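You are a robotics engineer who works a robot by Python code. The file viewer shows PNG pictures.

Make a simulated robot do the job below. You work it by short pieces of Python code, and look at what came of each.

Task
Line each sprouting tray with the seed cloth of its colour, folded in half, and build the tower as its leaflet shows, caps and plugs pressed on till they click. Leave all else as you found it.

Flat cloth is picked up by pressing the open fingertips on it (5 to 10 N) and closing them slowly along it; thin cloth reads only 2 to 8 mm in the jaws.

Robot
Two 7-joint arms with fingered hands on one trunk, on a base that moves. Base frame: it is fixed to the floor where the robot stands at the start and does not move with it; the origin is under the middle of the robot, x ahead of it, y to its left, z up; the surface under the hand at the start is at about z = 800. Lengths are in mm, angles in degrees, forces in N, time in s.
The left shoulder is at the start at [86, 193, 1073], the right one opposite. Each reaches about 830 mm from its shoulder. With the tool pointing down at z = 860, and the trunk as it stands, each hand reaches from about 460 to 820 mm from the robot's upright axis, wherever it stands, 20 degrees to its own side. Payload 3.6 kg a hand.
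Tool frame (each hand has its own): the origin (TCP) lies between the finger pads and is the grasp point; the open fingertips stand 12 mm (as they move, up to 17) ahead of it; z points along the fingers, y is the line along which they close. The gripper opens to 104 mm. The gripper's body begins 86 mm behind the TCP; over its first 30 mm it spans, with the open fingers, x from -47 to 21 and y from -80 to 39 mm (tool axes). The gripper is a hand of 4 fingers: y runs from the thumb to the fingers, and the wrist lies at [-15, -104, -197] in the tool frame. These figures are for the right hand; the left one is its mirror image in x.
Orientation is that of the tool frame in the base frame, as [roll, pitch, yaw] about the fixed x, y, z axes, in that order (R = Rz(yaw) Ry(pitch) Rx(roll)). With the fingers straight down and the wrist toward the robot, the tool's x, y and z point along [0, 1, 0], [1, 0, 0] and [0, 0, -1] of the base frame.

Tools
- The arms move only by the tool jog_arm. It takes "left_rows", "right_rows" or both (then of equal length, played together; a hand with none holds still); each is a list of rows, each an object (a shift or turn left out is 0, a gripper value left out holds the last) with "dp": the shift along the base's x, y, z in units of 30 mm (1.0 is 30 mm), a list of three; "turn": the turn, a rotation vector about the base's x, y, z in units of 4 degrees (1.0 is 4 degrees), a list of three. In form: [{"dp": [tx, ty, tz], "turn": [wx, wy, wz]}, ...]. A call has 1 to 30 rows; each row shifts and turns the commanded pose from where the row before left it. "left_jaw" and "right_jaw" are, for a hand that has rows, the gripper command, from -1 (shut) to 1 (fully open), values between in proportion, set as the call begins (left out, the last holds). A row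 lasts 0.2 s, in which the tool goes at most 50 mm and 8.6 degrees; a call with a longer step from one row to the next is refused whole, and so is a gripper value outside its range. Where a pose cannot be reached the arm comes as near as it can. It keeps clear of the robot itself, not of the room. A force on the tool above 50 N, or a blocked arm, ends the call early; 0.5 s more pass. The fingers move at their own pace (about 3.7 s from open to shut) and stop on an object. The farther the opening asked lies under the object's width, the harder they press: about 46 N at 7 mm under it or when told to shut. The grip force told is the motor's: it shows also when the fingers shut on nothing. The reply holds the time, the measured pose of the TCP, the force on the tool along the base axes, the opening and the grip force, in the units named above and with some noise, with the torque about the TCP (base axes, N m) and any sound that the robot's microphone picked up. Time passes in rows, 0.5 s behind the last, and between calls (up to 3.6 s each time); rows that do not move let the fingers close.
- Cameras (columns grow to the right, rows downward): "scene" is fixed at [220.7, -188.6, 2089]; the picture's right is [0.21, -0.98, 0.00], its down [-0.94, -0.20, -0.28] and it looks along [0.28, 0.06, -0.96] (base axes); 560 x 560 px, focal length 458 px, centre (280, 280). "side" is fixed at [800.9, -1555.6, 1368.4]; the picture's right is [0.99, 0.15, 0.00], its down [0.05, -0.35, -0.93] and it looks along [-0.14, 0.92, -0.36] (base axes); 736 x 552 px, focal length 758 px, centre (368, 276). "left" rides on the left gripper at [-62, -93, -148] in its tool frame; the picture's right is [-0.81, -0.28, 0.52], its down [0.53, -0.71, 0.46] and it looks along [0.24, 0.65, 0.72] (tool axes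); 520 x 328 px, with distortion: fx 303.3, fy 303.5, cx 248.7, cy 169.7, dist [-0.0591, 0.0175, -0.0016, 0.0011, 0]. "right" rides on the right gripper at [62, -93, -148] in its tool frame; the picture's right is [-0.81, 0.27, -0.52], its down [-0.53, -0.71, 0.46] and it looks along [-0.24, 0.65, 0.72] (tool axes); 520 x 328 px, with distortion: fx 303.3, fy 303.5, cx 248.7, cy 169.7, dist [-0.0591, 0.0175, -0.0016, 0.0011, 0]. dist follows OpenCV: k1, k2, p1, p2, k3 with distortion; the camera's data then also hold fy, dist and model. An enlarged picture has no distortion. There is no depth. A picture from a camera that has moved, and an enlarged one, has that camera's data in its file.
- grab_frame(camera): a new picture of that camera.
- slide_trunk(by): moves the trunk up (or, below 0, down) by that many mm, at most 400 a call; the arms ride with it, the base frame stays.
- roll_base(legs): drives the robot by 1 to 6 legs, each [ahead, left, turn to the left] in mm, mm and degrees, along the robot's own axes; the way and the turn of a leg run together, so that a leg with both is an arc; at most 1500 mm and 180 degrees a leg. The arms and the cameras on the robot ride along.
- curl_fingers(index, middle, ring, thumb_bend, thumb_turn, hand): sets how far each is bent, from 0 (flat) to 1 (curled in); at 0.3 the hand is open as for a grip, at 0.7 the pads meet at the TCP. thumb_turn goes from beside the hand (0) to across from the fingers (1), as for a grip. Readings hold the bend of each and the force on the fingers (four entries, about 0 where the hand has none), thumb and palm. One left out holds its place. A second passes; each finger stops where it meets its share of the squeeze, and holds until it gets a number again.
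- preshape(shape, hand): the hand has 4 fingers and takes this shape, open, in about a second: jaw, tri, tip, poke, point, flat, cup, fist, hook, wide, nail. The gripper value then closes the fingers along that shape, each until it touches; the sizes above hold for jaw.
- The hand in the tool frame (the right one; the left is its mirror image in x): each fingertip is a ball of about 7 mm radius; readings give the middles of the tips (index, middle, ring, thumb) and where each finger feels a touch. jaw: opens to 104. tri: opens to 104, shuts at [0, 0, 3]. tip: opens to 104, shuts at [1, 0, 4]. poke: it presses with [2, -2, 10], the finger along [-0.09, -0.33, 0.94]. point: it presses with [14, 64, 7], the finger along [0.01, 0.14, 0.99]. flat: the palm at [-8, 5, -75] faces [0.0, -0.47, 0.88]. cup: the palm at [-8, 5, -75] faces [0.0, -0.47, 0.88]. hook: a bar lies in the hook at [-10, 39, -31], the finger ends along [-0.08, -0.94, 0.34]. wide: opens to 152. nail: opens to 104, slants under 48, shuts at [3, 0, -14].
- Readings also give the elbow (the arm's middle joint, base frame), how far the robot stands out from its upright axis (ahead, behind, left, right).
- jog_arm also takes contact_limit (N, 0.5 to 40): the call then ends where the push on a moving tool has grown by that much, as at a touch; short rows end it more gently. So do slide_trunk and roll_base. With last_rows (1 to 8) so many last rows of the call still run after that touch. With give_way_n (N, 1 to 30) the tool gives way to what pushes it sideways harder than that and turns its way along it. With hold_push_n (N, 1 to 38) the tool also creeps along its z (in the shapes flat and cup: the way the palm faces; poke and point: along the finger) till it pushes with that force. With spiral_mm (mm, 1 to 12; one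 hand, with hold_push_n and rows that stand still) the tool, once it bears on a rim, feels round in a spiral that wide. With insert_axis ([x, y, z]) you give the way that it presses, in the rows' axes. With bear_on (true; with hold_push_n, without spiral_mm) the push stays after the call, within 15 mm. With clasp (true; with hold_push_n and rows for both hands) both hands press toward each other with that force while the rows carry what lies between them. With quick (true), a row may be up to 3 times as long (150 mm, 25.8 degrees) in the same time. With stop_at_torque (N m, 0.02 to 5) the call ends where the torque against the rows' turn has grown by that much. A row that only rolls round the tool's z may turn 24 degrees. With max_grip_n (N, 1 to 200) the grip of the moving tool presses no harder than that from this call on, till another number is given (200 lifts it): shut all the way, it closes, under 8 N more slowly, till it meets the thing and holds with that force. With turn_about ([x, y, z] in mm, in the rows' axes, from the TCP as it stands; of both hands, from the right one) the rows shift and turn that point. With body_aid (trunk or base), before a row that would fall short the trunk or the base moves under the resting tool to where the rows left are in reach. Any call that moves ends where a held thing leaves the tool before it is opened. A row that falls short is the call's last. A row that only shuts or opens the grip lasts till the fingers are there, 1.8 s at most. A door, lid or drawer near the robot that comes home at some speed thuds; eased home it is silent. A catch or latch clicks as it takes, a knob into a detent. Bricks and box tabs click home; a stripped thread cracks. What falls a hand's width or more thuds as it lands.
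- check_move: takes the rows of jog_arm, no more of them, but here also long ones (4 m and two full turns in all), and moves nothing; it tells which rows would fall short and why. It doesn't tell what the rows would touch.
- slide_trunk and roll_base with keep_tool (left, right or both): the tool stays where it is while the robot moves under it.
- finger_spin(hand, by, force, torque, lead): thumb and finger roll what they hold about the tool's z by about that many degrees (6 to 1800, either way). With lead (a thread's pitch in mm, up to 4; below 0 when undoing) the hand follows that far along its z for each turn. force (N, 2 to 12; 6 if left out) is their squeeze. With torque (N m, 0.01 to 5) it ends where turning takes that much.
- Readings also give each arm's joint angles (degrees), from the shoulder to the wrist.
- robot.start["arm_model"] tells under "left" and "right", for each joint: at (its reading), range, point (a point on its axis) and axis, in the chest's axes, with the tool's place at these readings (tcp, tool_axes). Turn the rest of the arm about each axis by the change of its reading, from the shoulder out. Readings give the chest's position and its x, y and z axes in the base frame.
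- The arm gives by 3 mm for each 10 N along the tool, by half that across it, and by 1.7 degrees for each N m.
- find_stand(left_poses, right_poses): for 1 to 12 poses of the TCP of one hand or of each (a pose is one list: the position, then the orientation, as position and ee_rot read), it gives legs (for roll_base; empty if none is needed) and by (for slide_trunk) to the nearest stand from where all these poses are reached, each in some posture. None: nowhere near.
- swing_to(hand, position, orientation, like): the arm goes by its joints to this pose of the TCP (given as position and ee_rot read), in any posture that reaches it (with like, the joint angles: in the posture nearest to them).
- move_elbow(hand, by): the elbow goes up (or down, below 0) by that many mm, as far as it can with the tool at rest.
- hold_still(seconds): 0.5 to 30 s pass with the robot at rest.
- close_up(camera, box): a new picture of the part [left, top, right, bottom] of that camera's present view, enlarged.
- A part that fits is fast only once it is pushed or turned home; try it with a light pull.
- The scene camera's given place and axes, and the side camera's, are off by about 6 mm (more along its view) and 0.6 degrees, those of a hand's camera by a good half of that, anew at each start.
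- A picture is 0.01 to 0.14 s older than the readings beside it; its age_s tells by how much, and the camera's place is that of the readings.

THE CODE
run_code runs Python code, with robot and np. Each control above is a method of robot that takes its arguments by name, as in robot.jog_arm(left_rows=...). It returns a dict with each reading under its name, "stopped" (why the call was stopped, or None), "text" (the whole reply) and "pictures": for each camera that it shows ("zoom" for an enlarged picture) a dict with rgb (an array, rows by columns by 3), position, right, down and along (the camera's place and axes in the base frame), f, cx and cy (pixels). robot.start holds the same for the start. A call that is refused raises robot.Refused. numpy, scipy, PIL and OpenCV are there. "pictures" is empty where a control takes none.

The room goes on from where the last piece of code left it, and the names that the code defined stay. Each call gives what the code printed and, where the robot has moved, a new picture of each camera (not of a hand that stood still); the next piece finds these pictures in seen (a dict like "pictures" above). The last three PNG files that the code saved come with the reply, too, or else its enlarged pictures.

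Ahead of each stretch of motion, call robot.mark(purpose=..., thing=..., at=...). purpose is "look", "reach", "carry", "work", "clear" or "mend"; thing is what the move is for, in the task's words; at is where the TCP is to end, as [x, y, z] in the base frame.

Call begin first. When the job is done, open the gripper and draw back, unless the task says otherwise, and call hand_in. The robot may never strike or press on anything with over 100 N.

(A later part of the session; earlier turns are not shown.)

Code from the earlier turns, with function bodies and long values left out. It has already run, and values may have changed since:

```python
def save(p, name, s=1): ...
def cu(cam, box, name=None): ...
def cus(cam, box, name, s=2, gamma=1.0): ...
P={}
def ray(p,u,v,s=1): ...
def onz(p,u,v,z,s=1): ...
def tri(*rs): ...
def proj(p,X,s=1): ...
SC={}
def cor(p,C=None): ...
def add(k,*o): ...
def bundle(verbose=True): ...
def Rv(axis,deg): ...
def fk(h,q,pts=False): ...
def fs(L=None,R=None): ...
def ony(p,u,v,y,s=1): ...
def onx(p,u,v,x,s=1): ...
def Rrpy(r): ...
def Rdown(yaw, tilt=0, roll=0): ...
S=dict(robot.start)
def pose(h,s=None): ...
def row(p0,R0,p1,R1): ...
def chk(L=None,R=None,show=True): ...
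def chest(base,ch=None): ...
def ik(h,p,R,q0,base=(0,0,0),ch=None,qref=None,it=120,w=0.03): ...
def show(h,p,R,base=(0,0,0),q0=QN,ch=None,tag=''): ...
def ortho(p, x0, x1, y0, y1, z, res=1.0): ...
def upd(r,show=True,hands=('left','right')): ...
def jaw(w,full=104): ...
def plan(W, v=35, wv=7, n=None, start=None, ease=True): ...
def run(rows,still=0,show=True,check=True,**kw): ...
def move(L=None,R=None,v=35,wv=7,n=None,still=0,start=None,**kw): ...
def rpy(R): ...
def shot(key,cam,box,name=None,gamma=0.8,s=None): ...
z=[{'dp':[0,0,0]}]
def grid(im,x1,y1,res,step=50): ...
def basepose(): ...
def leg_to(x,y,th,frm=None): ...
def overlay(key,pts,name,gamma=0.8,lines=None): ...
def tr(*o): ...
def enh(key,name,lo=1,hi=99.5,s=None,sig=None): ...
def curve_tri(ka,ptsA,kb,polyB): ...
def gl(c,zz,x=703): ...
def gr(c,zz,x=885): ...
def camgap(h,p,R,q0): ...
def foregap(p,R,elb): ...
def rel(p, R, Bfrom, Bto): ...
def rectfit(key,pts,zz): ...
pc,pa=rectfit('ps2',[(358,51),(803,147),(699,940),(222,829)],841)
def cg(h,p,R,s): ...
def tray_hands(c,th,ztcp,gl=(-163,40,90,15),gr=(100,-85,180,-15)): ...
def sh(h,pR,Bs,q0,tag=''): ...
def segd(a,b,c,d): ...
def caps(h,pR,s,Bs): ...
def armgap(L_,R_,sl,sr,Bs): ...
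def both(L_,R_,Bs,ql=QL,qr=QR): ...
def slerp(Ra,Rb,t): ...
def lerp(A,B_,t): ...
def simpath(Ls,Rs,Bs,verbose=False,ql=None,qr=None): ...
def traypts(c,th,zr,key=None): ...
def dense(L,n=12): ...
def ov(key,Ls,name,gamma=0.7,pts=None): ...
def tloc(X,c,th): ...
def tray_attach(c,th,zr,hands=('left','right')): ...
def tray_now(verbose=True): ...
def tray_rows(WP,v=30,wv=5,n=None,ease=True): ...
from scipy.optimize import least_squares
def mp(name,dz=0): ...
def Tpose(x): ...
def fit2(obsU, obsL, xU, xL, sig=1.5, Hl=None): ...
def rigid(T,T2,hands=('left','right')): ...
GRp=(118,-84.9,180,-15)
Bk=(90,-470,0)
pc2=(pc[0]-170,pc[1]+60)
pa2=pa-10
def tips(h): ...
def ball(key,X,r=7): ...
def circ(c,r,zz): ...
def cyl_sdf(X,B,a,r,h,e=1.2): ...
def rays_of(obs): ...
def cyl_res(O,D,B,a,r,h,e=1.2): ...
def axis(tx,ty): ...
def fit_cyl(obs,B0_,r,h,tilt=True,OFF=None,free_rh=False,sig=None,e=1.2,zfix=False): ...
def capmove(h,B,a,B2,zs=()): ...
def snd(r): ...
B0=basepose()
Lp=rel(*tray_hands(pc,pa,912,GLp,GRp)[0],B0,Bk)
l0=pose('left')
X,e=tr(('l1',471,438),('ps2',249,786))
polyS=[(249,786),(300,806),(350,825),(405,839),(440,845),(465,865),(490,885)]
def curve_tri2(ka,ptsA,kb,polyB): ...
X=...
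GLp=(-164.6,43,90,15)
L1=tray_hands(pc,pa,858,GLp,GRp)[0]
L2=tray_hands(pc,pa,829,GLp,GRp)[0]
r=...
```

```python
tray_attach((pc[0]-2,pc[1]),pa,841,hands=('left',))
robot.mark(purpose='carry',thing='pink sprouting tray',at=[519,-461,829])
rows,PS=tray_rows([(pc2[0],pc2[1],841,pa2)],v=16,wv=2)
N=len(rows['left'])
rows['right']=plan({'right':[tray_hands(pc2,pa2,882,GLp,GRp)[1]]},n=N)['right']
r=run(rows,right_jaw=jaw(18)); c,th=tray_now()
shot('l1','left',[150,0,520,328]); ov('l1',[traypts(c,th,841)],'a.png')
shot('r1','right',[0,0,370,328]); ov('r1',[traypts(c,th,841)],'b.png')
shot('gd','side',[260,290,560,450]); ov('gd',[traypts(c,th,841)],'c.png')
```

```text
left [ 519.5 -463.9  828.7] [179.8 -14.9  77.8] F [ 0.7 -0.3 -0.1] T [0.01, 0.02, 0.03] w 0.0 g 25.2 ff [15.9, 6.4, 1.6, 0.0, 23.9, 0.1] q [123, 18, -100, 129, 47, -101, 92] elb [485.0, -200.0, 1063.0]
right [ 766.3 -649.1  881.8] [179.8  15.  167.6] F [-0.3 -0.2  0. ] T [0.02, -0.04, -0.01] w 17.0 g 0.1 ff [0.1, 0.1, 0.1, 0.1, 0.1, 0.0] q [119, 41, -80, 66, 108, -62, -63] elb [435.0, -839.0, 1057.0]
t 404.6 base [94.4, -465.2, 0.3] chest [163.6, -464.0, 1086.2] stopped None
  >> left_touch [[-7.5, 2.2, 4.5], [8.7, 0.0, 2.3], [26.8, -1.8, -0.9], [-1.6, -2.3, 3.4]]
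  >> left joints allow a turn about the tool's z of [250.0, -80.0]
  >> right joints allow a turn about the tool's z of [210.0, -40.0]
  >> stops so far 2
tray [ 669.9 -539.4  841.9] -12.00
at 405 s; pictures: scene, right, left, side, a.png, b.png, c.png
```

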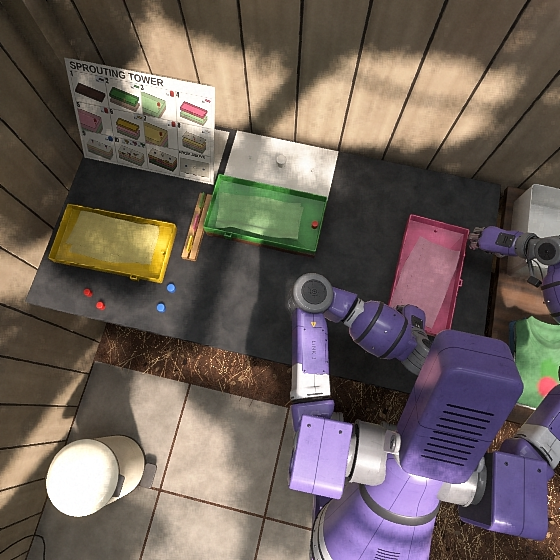

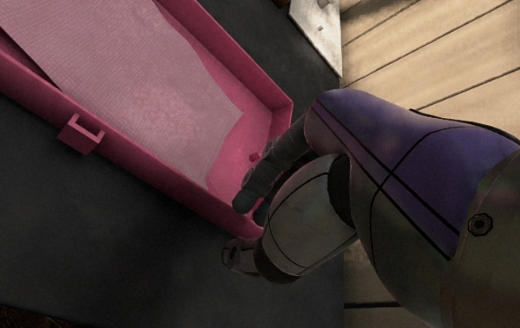

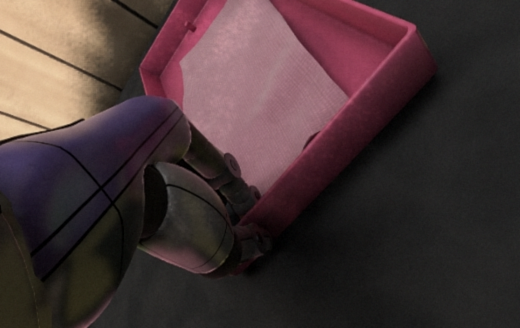

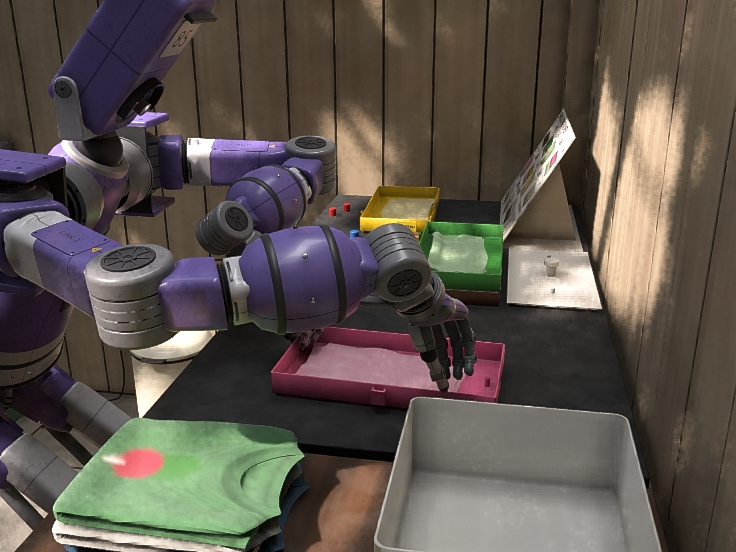

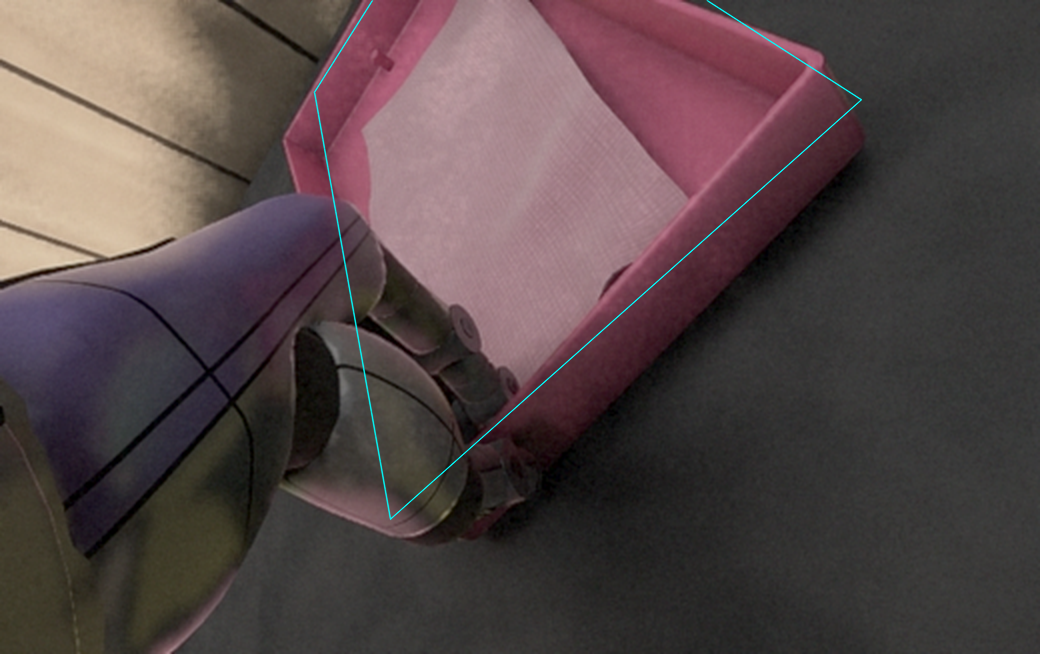

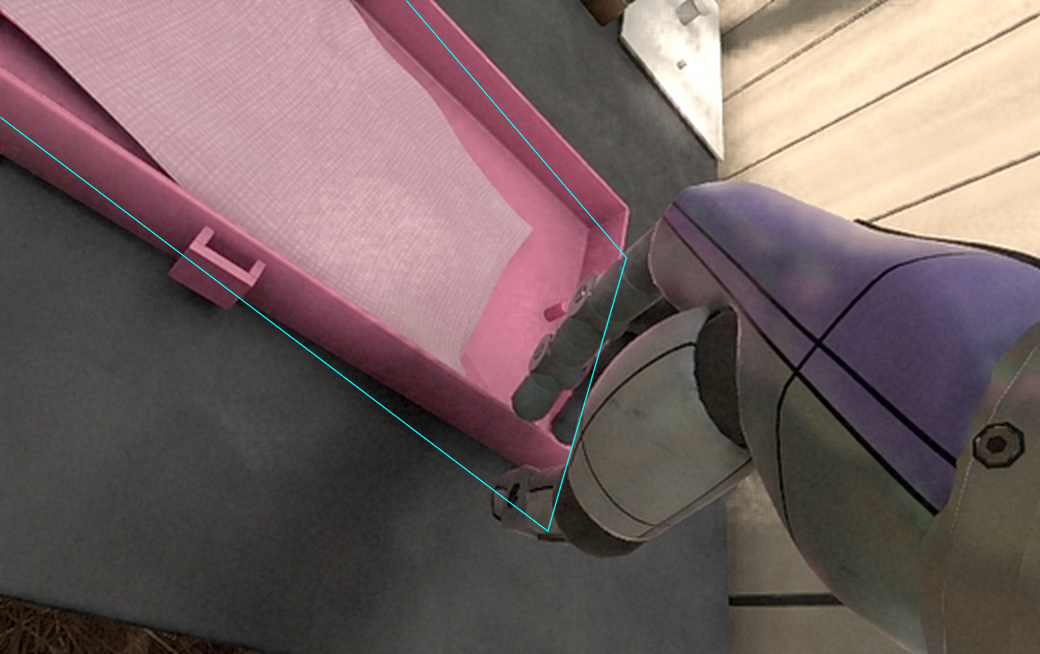

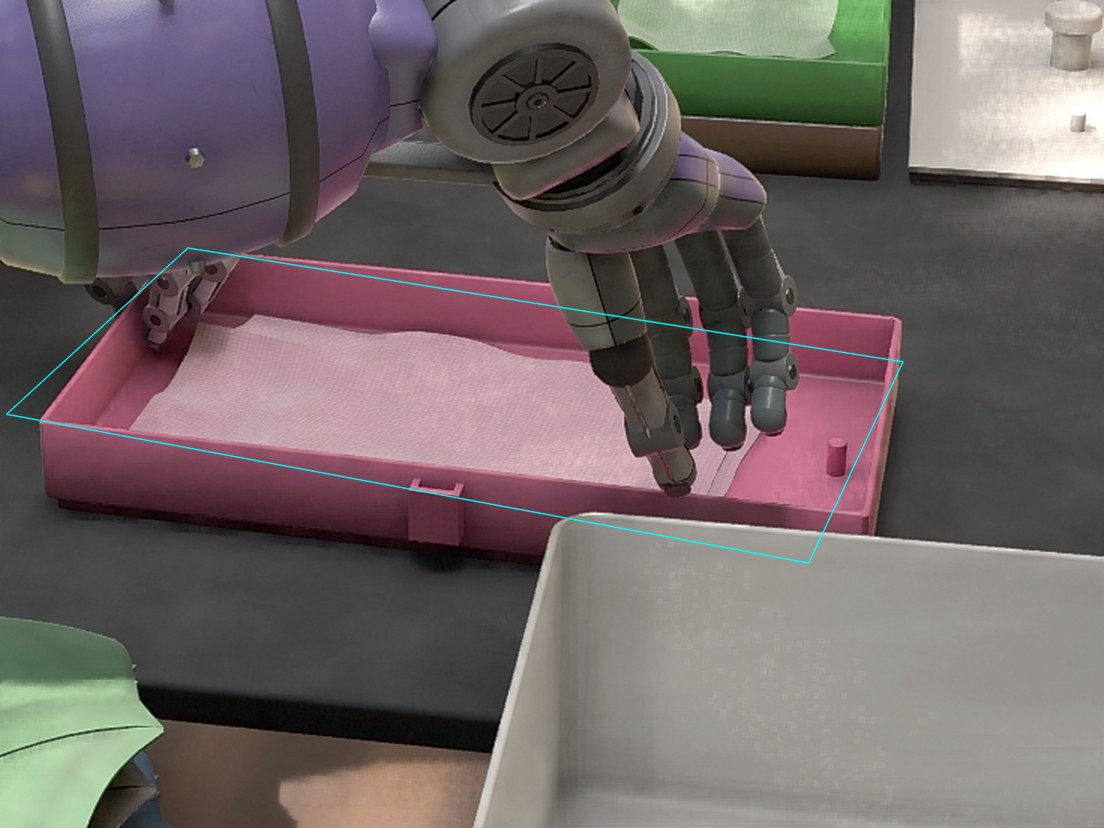

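```python
shot('ps3','scene',[375,205,485,335],name='a.png')
for k,u,v in [('l1',825,52),('l1',284,139),('r1',629,207),('r1',570,452),('r1',0,76),('r1',400,345),('gd',41,422),('gd',901,318),('gd',868,515)]:
    print(k,onz(cor(P[k]),u,v,841,SC[k]))
```

```text
l1 [ 507.04 -597.21  841.  ]
l1 [ 857.78 -447.32  841.  ]
r1 [ 848.11 -447.48  841.  ]
r1 [ 820.23 -622.04  841.  ]
r1 [ 605.08 -604.9   841.  ]
r1 [ 728.87 -616.57  841.  ]
gd [ 507.16 -594.63  841.  ]
gd [ 848.43 -447.09  841.  ]
gd [ 834.08 -620.18  841.  ]
at 405 s; pictures: a.png
```

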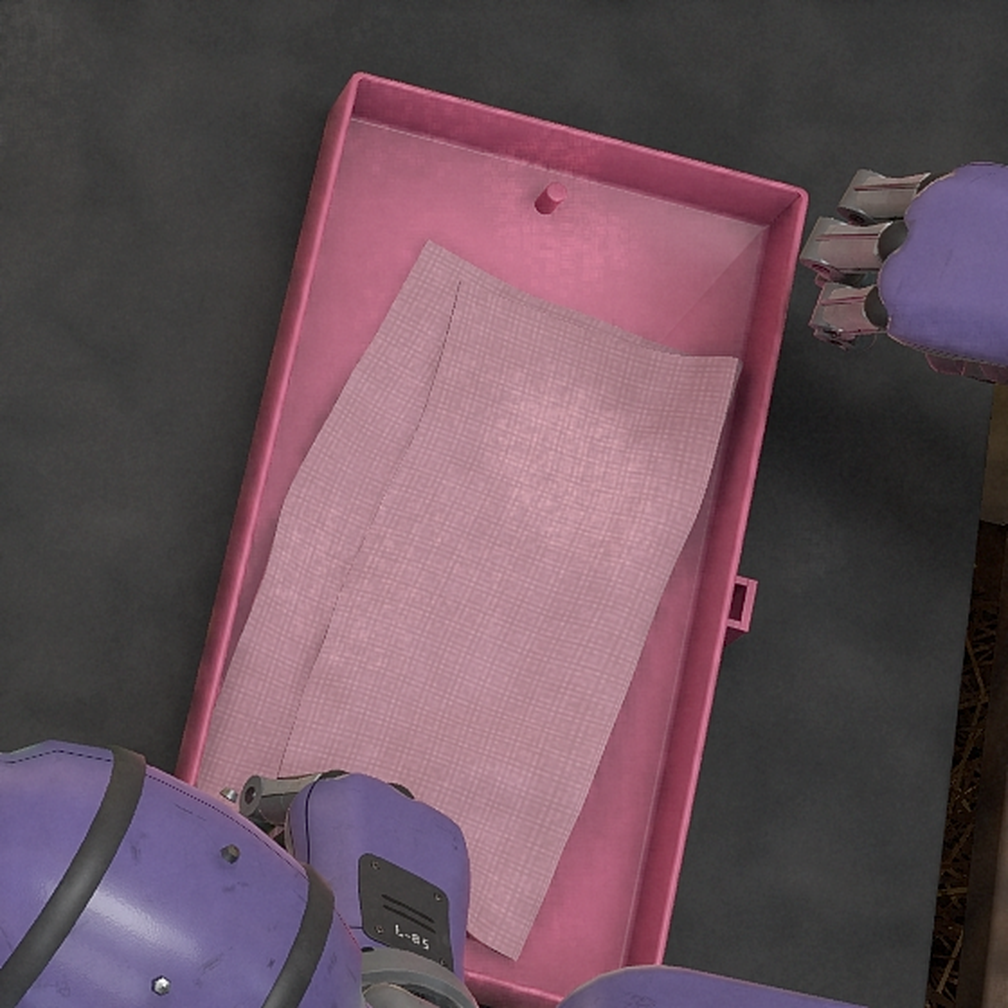

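```python
def fit1(obs,x0,flat=True):
    pre=[(np.array(o),np.array(d)/np.linalg.norm(d),m) for k,u,v,m in obs for o,d in [ray(cor(P[k]),u,v,SC[k])]]
    def res(x):
        p,R=Tpose([x[0],x[1],x0[2],x[2],0,0] if flat else x); out=[]
        for o,d,m in pre:
            if isinstance(m,tuple):
                A=p+R@m[0]; n=np.cross(d,R@(m[1]-m[0])); out.append([(A-o)@n/np.linalg.norm(n)])
            else: X=p+R@m-o; out.append(X-(X@d)*d)
        return np.concatenate(out)
    s=least_squares(res,[x0[0],x0[1],x0[3]] if flat else x0,loss='soft_l1',f_scale=0.7); print('fit',s.x.round(2),'max res %.1f'%np.abs(s.fun).max()); return s.x
xp=fit1([('ps3',357,71,mp('RR')),('ps3',809,192,mp('FR')),('ps3',663,962,(mp('FR'),mp('FL'))),('gd',41,422,mp('FL')),('gd',901,318,mp('RR')),('gd',868,515,mp('FR'))],[677,-521,841,-4.5])
ov('r1',[traypts(xp[:2],xp[2],841)],'b.png'); ov('l1',[traypts(xp[:2],xp[2],841)],'a.png')
print('left TCP in tray',tloc(pose('left')[0],xp[:2],xp[2]))
for Bs in [basepose()]:
    both(pose('left'),tray_hands(xp[:2],xp[2],829,GLp,GRp)[1],Bs,np.array(S['left_joint angles']),np.array(S['right_joint angles']))
```

```text
fit [ 677.66 -522.27   -4.72] max res 0.9
left TCP in tray [-162.4   45.2  828.7]
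 l [ 520. -464.  829.] q [129, 17, -105, 129, 51, -97, 97] err 0.0 marg 15 d 312 elb [485, -206, 1091] cam (-75, 53)
 r [ 788. -617.  829.] q [107, 28, -61, 51, 96, -70, -76] err 0.0 marg 45 d 567 elb [461, -781, 1004] cam (60, 70)
     gap (144, 'cam', 'up')
at 405 s; pictures: b.png, a.png
```

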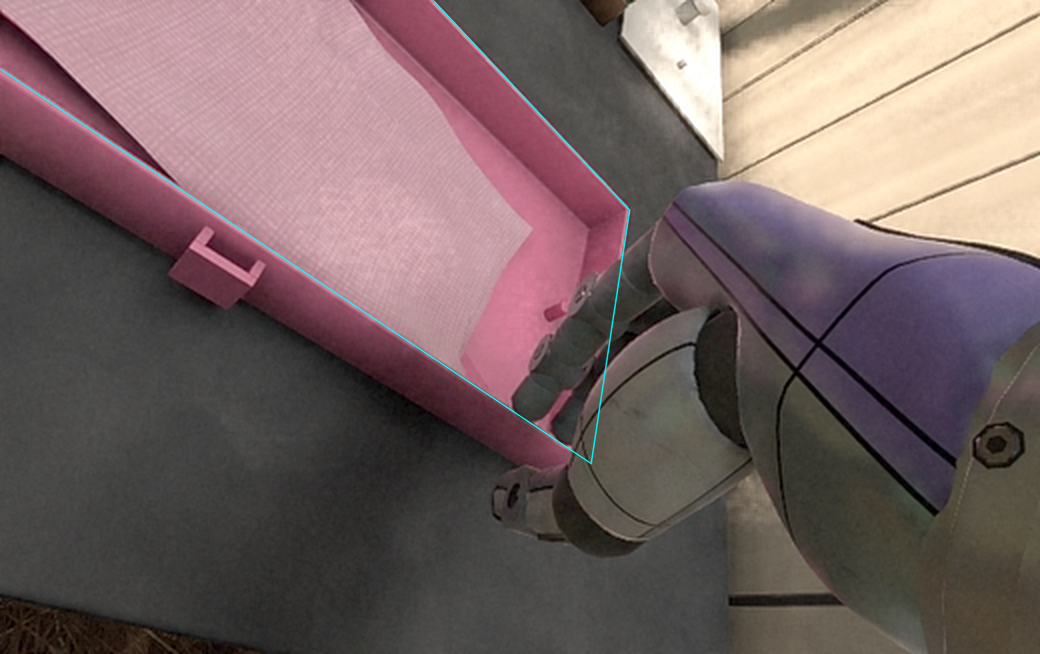

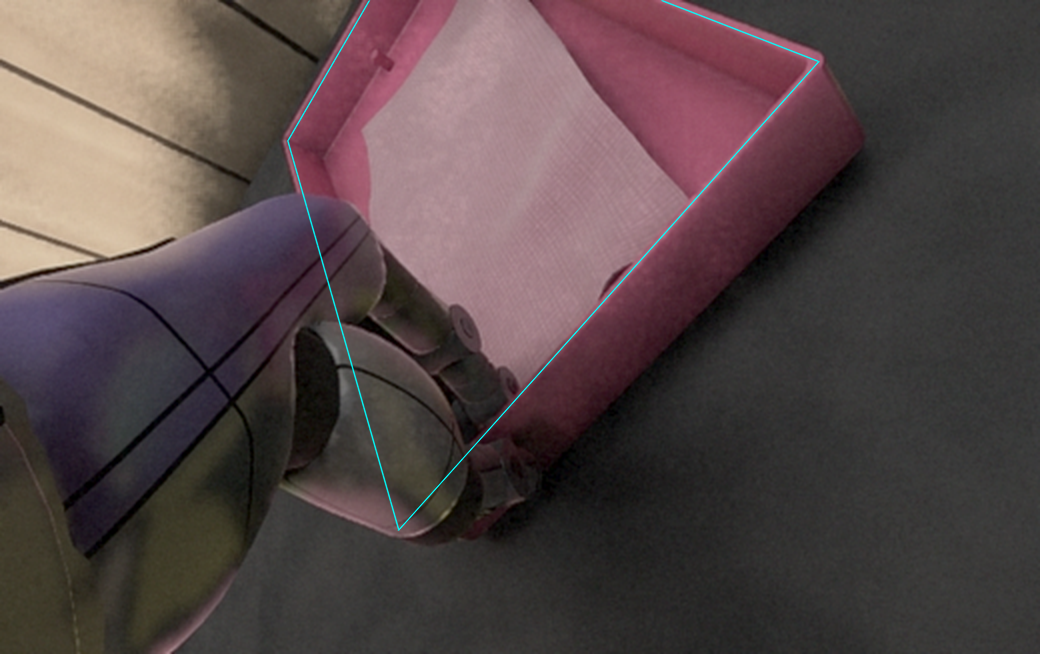

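```python
GRp=(117,-85.3,180,-15)
robot.mark(purpose='reach',thing='pink sprouting tray',at=[787,-617,829])
Ra=tray_hands(xp[:2],xp[2],862,GLp,GRp)[1]; Rb=tray_hands(xp[:2],xp[2],829,GLp,GRp)[1]
r=move(R=[Ra,Rb],v=14,wv=4)
if not r['stopped'] and np.linalg.norm(S['right_wrist_force'])<2.5:
    r=upd(robot.jog_arm(right_rows=z*5,right_jaw=-1,max_grip_n=25)); print(S['right_fingertips'])
    if S['right_finger forces'][4]>15:
        r=move(L=[(pose('left')[0],Rdown(xp[2]+89.5,0,15))],n=3); print(S['left_fingertips'])
shot('r1','right',[0,0,370,328]); ov('r1',[traypts(xp[:2],xp[2],841)],'b.png')
shot('l1','left',[150,0,520,328]); ov('l1',[traypts(xp[:2],xp[2],841)],'a.png')
```

```text
right [ 786.7 -617.6  828.9] [-179.9   14.9  175. ] F [-0.1 -0.3 -0.1] T [0.04, -0.01, 0.01] w 17.0 g 0.0 ff [0.0, 0.0, 0.0, 0.1, 0.0, 0.0] q [114, 31, -80, 51, 111, -63, -78] elb [461.0, -790.0, 1033.0]
t 406.4 base [94.4, -465.2, 0.3] chest [163.7, -464.0, 1086.2] stopped None
  >> left_touch [[-5.6, 2.1, 4.3], [8.4, -0.1, 2.6], [27.2, -1.1, 0.3], [-1.1, -2.1, 3.2]]
  >> right joints allow a turn about the tool's z of [40.0, -20.0]
  >> stops so far 2
left [ 519.8 -464.1  828.5] [179.8 -14.9  77.7] F [ 1.1 -0.1  0.1] T [-0.01, 0.06, -0.04] w 0.0 g 24.6 ff [14.3, 7.3, 2.4, 0.0, 23.4, 0.0] q [123, 18, -100, 129, 47, -101, 92] elb [485.0, -201.0, 1063.0]
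right [ 786.4 -617.4  829.1] [-179.8   15.1  175.5] F [-0.8 -0.4  0.3] T [0.01, -0.03, 0.15] w 0.0 g 24.3 ff [13.1, 7.0, 4.9, 0.1, 25.1, 0.0] q [114, 31, -80, 51, 111, -63, -78] elb [461.0, -790.0, 1033.0]
t 408.0 base [94.4, -465.2, 0.3] chest [163.7, -463.9, 1086.2] stopped None
  >> left_mean force [0.93, -0.33, -0.1]
  >> left_touch [[-5.9, 2.0, 4.5], [9.0, 0.7, 3.2], [26.5, -1.9, -0.6], [-0.5, -1.4, 3.6]]
  >> right_mean force [-0.65, -0.14, 0.12]
  >> right_touch [[7.3, 0.1, 3.6], [-11.9, 0.3, 3.5], [-28.1, 0.5, 0.3], [0.1, -3.2, 2.8]]
  >> right joints allow a turn about the tool's z of [40.0, -20.0]
  >> stops so far 2
[[7.3, 4.9, 4.1], [-12.1, 5.6, 4.2], [-27.9, 4.8, 1.2], [0.3, -7.3, 3.0]]
left [ 520.2 -464.1  828.6] [-180.   -15.2   84.7] F [ 2.  -1.   0.1] T [0.07, 0.08, -0.13] w 0.0 g 25.4 ff [12.7, 6.8, 5.0, 0.0, 22.7, 0.0] q [125, 15, -102, 126, 52, -103, 100] elb [488.0, -218.0, 1077.0]
t 409.2 base [94.4, -465.2, 0.3] chest [163.7, -463.9, 1086.3] stopped None
  >> left_touch [[-5.0, 0.4, 3.9], [10.7, 0.7, 4.3], [27.6, -0.3, 1.7], [0.3, -2.0, 2.1]]
  >> right_touch [[7.1, -0.3, 4.0], [-12.1, -0.1, 4.0], [-28.4, 0.5, 1.0], [-0.1, -2.7, 3.2]]
  >> left joints allow a turn about the tool's z of [250.0, -80.0]
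  >> stops so far 2
[[-5.0, 5.3, 3.8], [10.4, 5.3, 3.2], [27.4, 5.3, 1.2], [-0.1, -7.4, 2.0]]
at 409 s; pictures: scene, right, left, side, b.png, a.png
```

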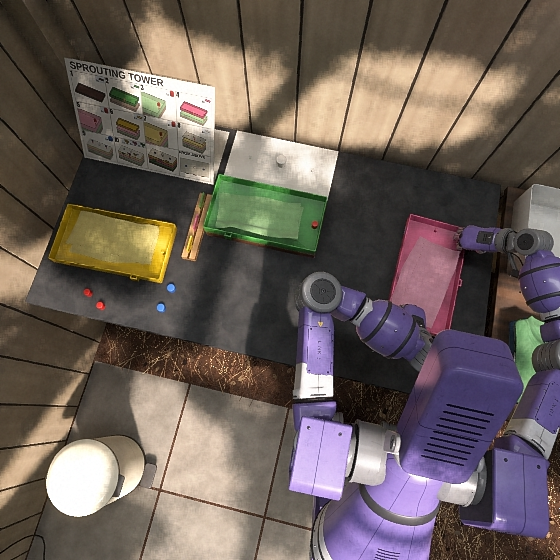

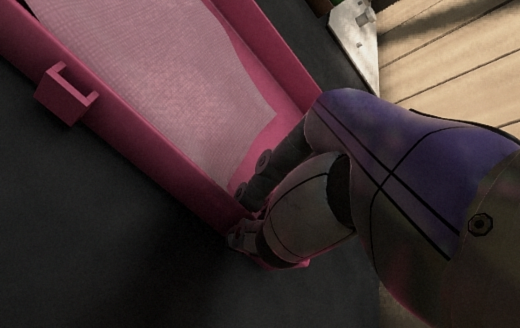

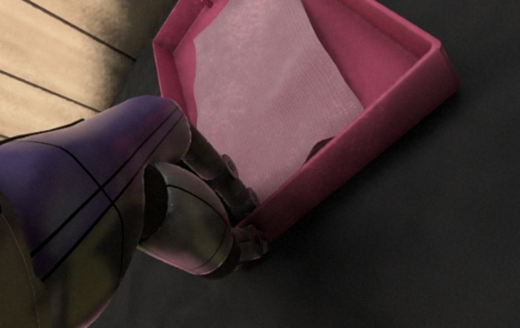

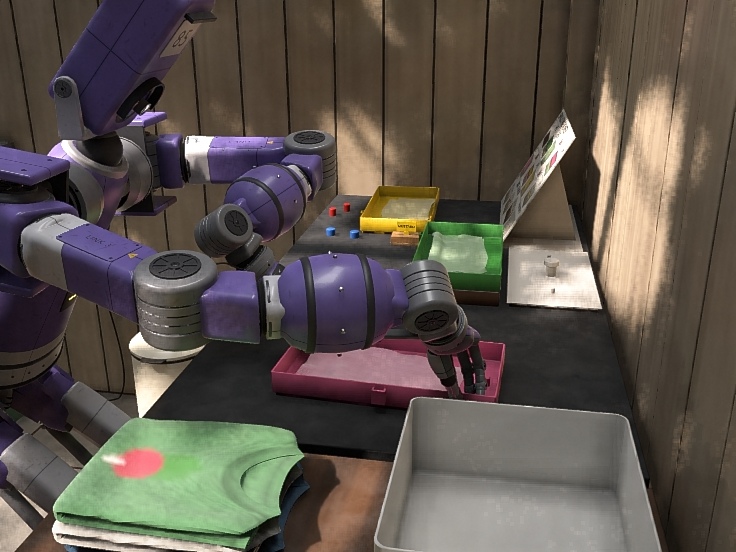

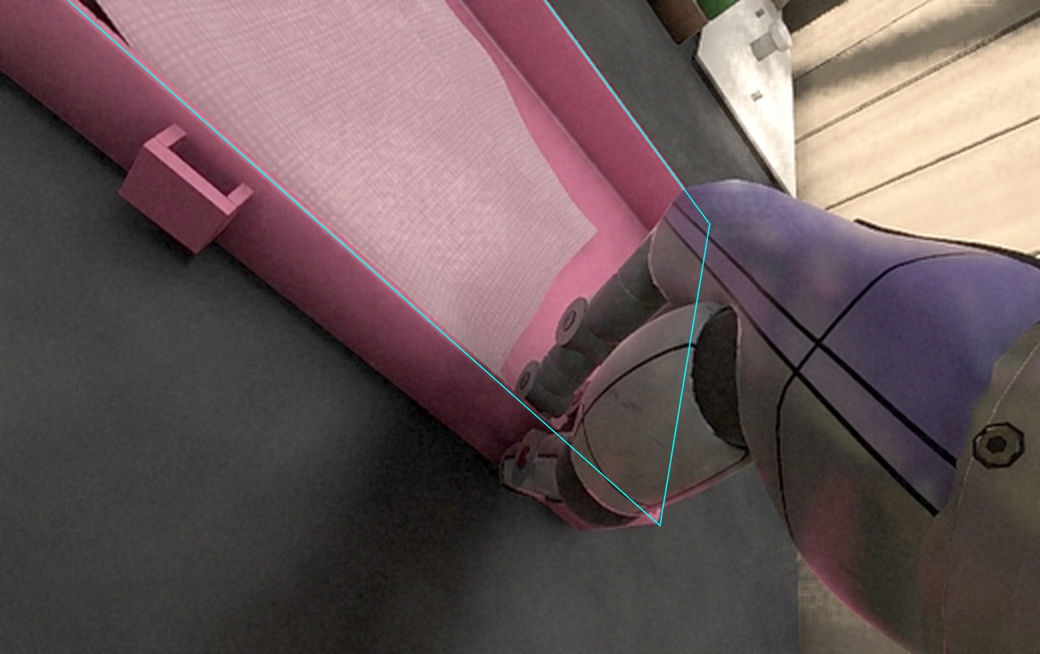

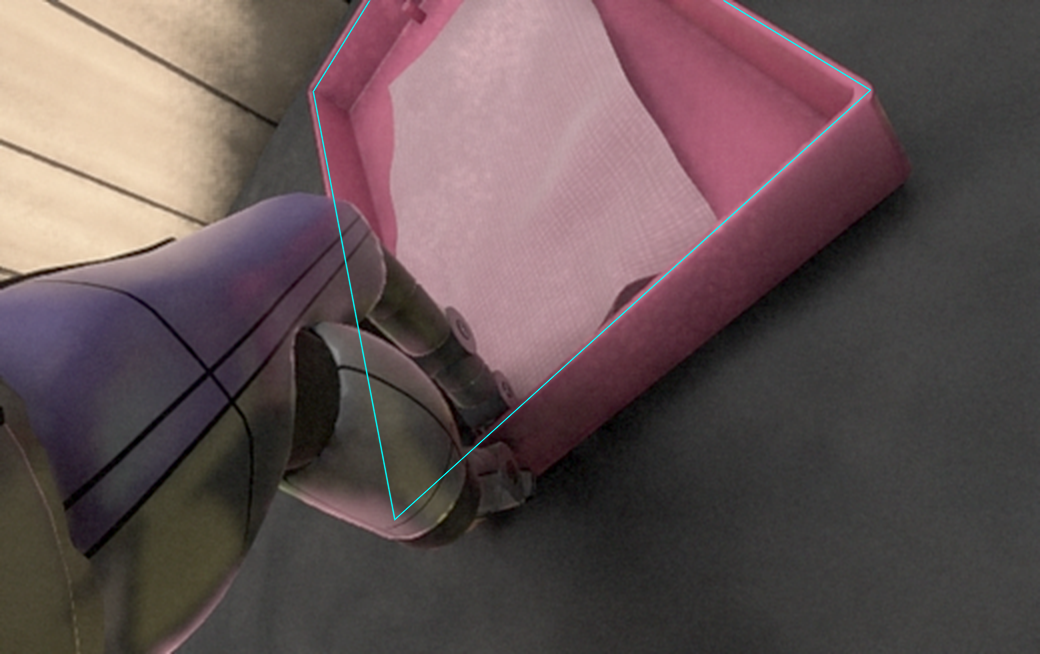

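```python
shot('gref','scene',[195,160,340,275],name='a.png')
gcen,gang=rectfit('gref',[(167,203),(923,362),(842,741),(59,571)],863.2)
tray_attach(xp[:2],xp[2],841); B0=basepose(); Bq=(168,-108,-2)
pt,Rt_=rel([761,-33.6,930],Rv([0,0,1],-91.5),B0,Bq); tht=np.degrees(np.arctan2(Rt_[1,0],Rt_[0,0])); print(pt,tht)
rows,PS=tray_rows([(xp[0]+2,xp[1]+6,875,xp[2]-2),(xp[0]+6,xp[1]+45,915,xp[2]-25),(pt[0],pt[1],930,tht)],v=28,wv=5.5)
print(len(rows['left'])); simpath(PS['left'][::4]+PS['left'][-1:],PS['right'][::4]+PS['right'][-1:],B0)
ck=robot.check_move(left_rows=rows['left'],right_rows=rows['right'])['text']; print(ck[:100])
if 'every row' in ck:
    robot.mark(purpose='carry',thing='pink sprouting tray',at=[808,128,885])
    r=run(rows); tray_now()
    if not r['stopped']:
        r=upd(robot.roll_base(legs=[leg_to(*Bq)])); c,th=tray_now()
        shot('e1','side',[400,225,510,300],name='b.png',gamma=0.55)
        shot('l2','left',[250,0,520,300],name='c.png',gamma=0.5)
```

```text
gref c [760.7 -33.6] len [329.7 173.4 330.  173.8] ang [-1.52 -0.98 -1.44 -1.1 ] mean -1.39
[[851.9, 129.7], [843.1, -199.9], [669.8, -196.9], [678.1, 133.0]]
[ 683.94 -367.06  930.  ] -89.2
20
L [520.0, -464.0, 829.0] [132, 14, -107, 126, 56, -98, 104] e0 R [786.0, -617.0, 829.0] [107, 29, -61, 52, 96, -70, -76] e0 (136, 'cam', 'up') elb [488, -224, 1106] [460, -783, 1003]
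L [534.0, -426.0, 882.0] [135, 27, -99, 133, 57, -95, 88] e0 R [776.0, -614.0, 883.0] [109, 33, -58, 65, 89, -72, -58] e0 (184, 'cam', 'up') elb [466, -155, 1123] [452, -804, 1014]
L [576.0, -340.0, 905.0] [121, 54, -80, 133, 58, -78, 40] e0 R [731.0, -605.0, 905.0] [108, 42, -61, 91, 72, -69, -15] e0 (197, 'palm', 'palm') elb [385, -35, 1065] [427, -845, 1017]
L [626.0, -275.0, 912.0] [109, 63, -65, 117, 77, -65, -6] e0 R [682.0, -577.0, 913.0] [114, 43, -70, 108, 58, -77, 23] e0 (197, 'palm', 'palm') elb [342, -6, 1042] [429, -847, 1037]
L [684.0, -228.0, 917.0] [105, 56, -56, 91, 97, -72, -50] e0 R [633.0, -531.0, 917.0] [127, 34, -86, 116, 55, -91, 60] e0 (197, 'palm', 'palm') elb [367, -25, 1026] [458, -805, 1088]
L [727.0, -205.0, 918.0] [111, 45, -56, 64, 103, -85, -78] e0 R [600.0, -484.0, 918.0] [138, 20, -97, 113, 64, -97, 86] e0 (197, 'palm', 'palm') elb [412, -66, 1035] [477, -737, 1141]
L [727.0, -205.0, 918.0] [111, 45, -56, 64, 103, -85, -78] e0 R [600.0, -484.0, 918.0] [139, 20, -98, 113, 65, -96, 86] e0 (197, 'palm', 'palm') elb [412, -65, 1035] [476, -736, 1145]
every row is in reach
left fingertips at the last pose, as now bent (base frame): [[723.0, -209.0, 9
left [ 726.1 -204.6  917.9] [180.  -15.2   0.4] F [ 1.3  0.9 -1.1] T [0.03, 0.13, -0.18] w 0.0 g 25.4 ff [11.7, 6.9, 4.1, 0.2, 23.8, 0.1] q [127, 50, -89, 65, 124, -72, -83] elb [404.1, -53.0, 1090.0]
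right [ 601.2 -484.6  918.3] [180.   15.   90.7] F [-1.6 -0.3 -0.4] T [-0.05, -0.05, 0.12] w 0.0 g 25.1 ff [12.8, 7.3, 4.9, 0.1, 25.3, 0.1] q [134, 20, -94, 113, 62, -100, 85] elb [479.0, -738.0, 1129.0]
t 413.7 base [94.4, -465.2, 0.3] chest [163.7, -464.0, 1086.9] stopped None
  >> left_touch [[-5.2, 1.1, 4.0], [11.5, 0.6, 4.3], [27.5, 0.2, 0.9], [0.8, -1.9, 2.0]]
  >> right_touch [[7.0, 0.0, 4.1], [-11.9, -0.6, 4.0], [-27.2, 0.0, 0.4], [-0.2, -3.2, 3.1]]
  >> left joints allow a turn about the tool's z of [90.0, -230.0]
  >> right joints allow a turn about the tool's z of [120.0, -190.0]
  >> stops so far 2
tray [ 684.2 -367.   930.2] -88.91
left [810.  130.  917.9] [-179.9  -15.1   -1.8] F [ 1.5  2.  -1.4] T [0.04, 0.1, -0.15] w 0.0 g 24.7 ff [11.0, 7.5, 3.1, 0.1, 23.6, 0.1] q [127, 49, -89, 65, 124, -72, -83] elb [494.0, 293.0, 1090.0]
right [ 674.4 -145.6  918. ] [179.9  15.1  88.6] F [-2.1 -1.4 -0.7] T [-0.07, -0.07, 0.1] w 0.0 g 25.1 ff [12.5, 8.5, 3.7, 0.0, 25.7, 0.0] q [134, 20, -94, 113, 62, -100, 85] elb [542.0, -394.0, 1129.0]
t 432.9 base [167.3, -103.5, -1.7] chest [237.9, -107.8, 1086.9] stopped None
  >> left_touch [[-4.3, 0.6, 3.4], [10.5, 0.4, 3.2], [27.8, 0.1, -0.2], [-0.3, -2.9, 2.6]]
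  >> right_touch [[7.2, 1.1, 3.4], [-11.0, 0.6, 4.4], [-27.1, 2.0, -0.5], [1.8, -2.2, 2.5]]
  >> stops so far 2
tray [761.9 -31.  930.1] -91.07
at 433 s; pictures: scene, right, left, side, a.png, b.png, c.png
```

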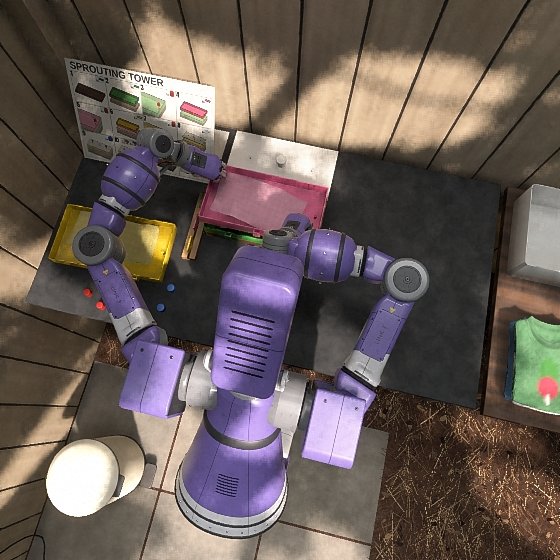

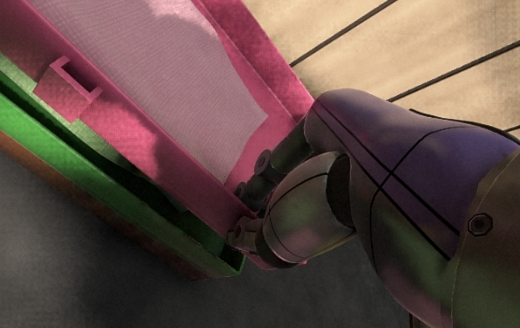

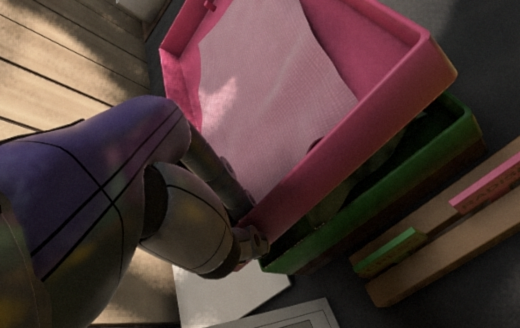

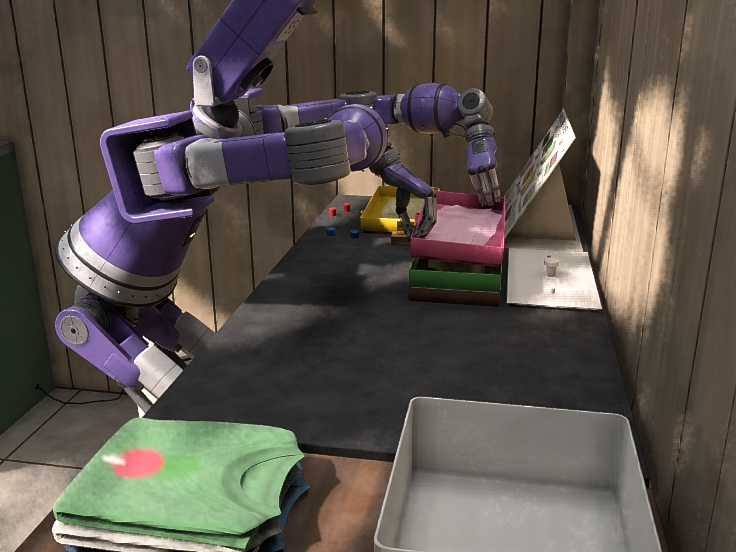

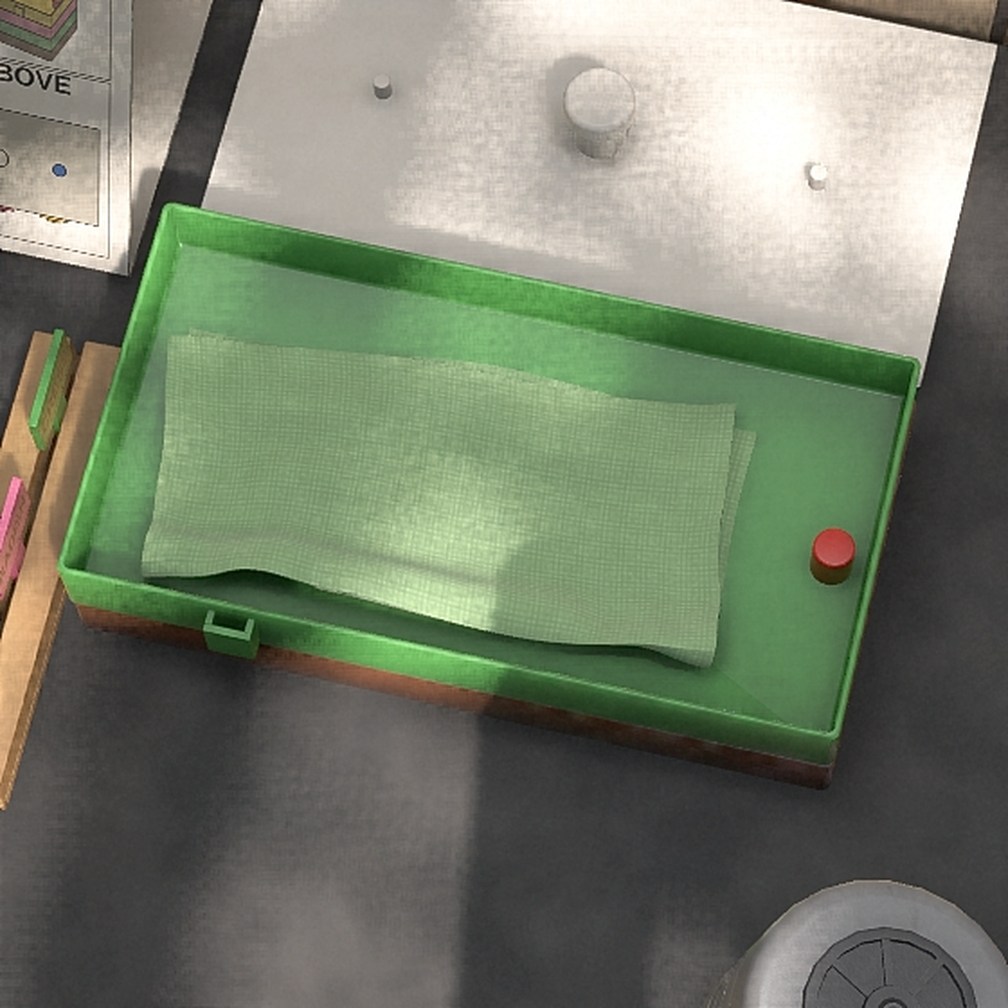

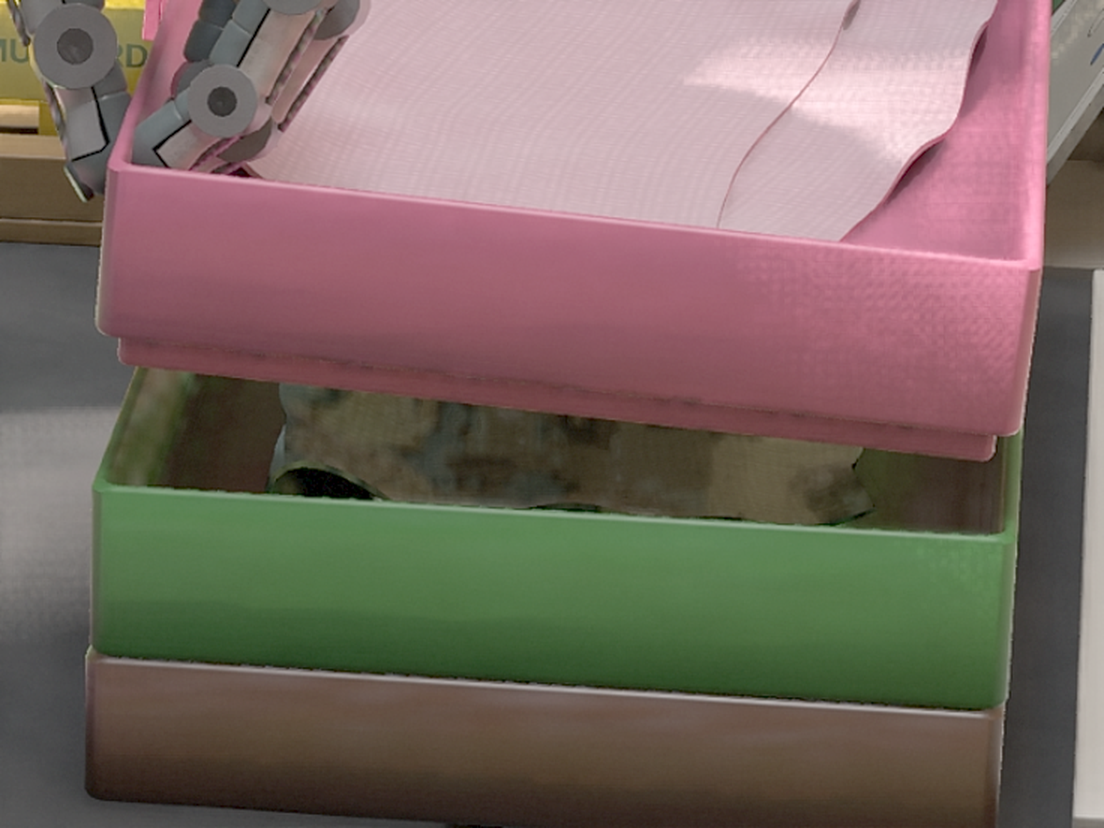

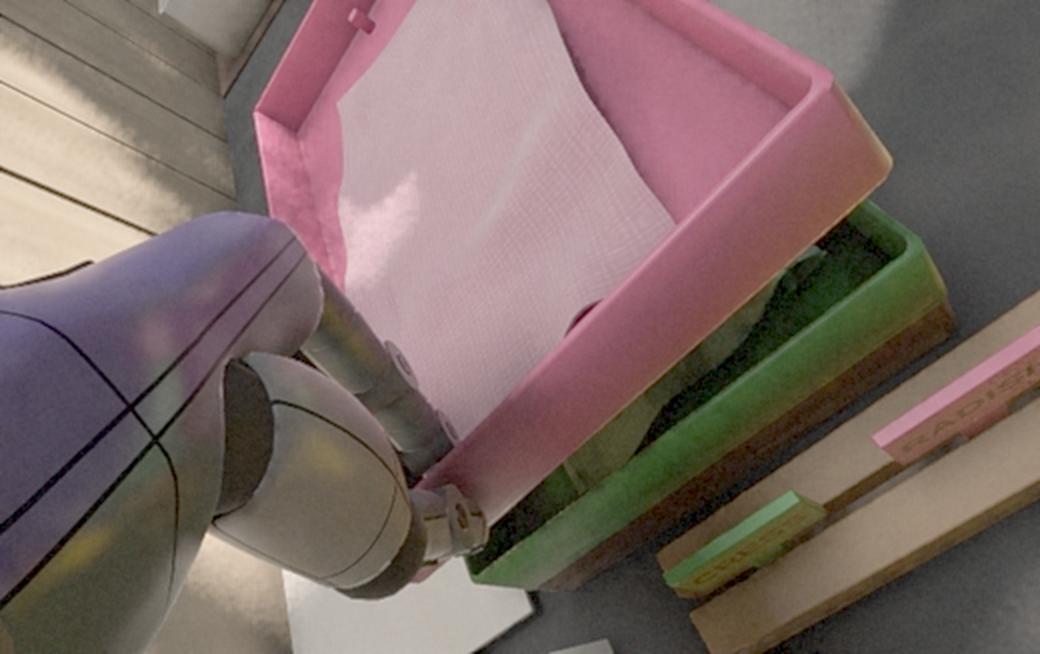

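```python
shot('r1','right',[0,0,370,328],name='a.png',gamma=0.55)
shot('s1','scene',[190,155,340,265],name='b.png')
shot('e2','side',[420,180,520,235],name='c.png',gamma=0.6)
```

```text
at 433 s; pictures: a.png, b.png, c.png
```

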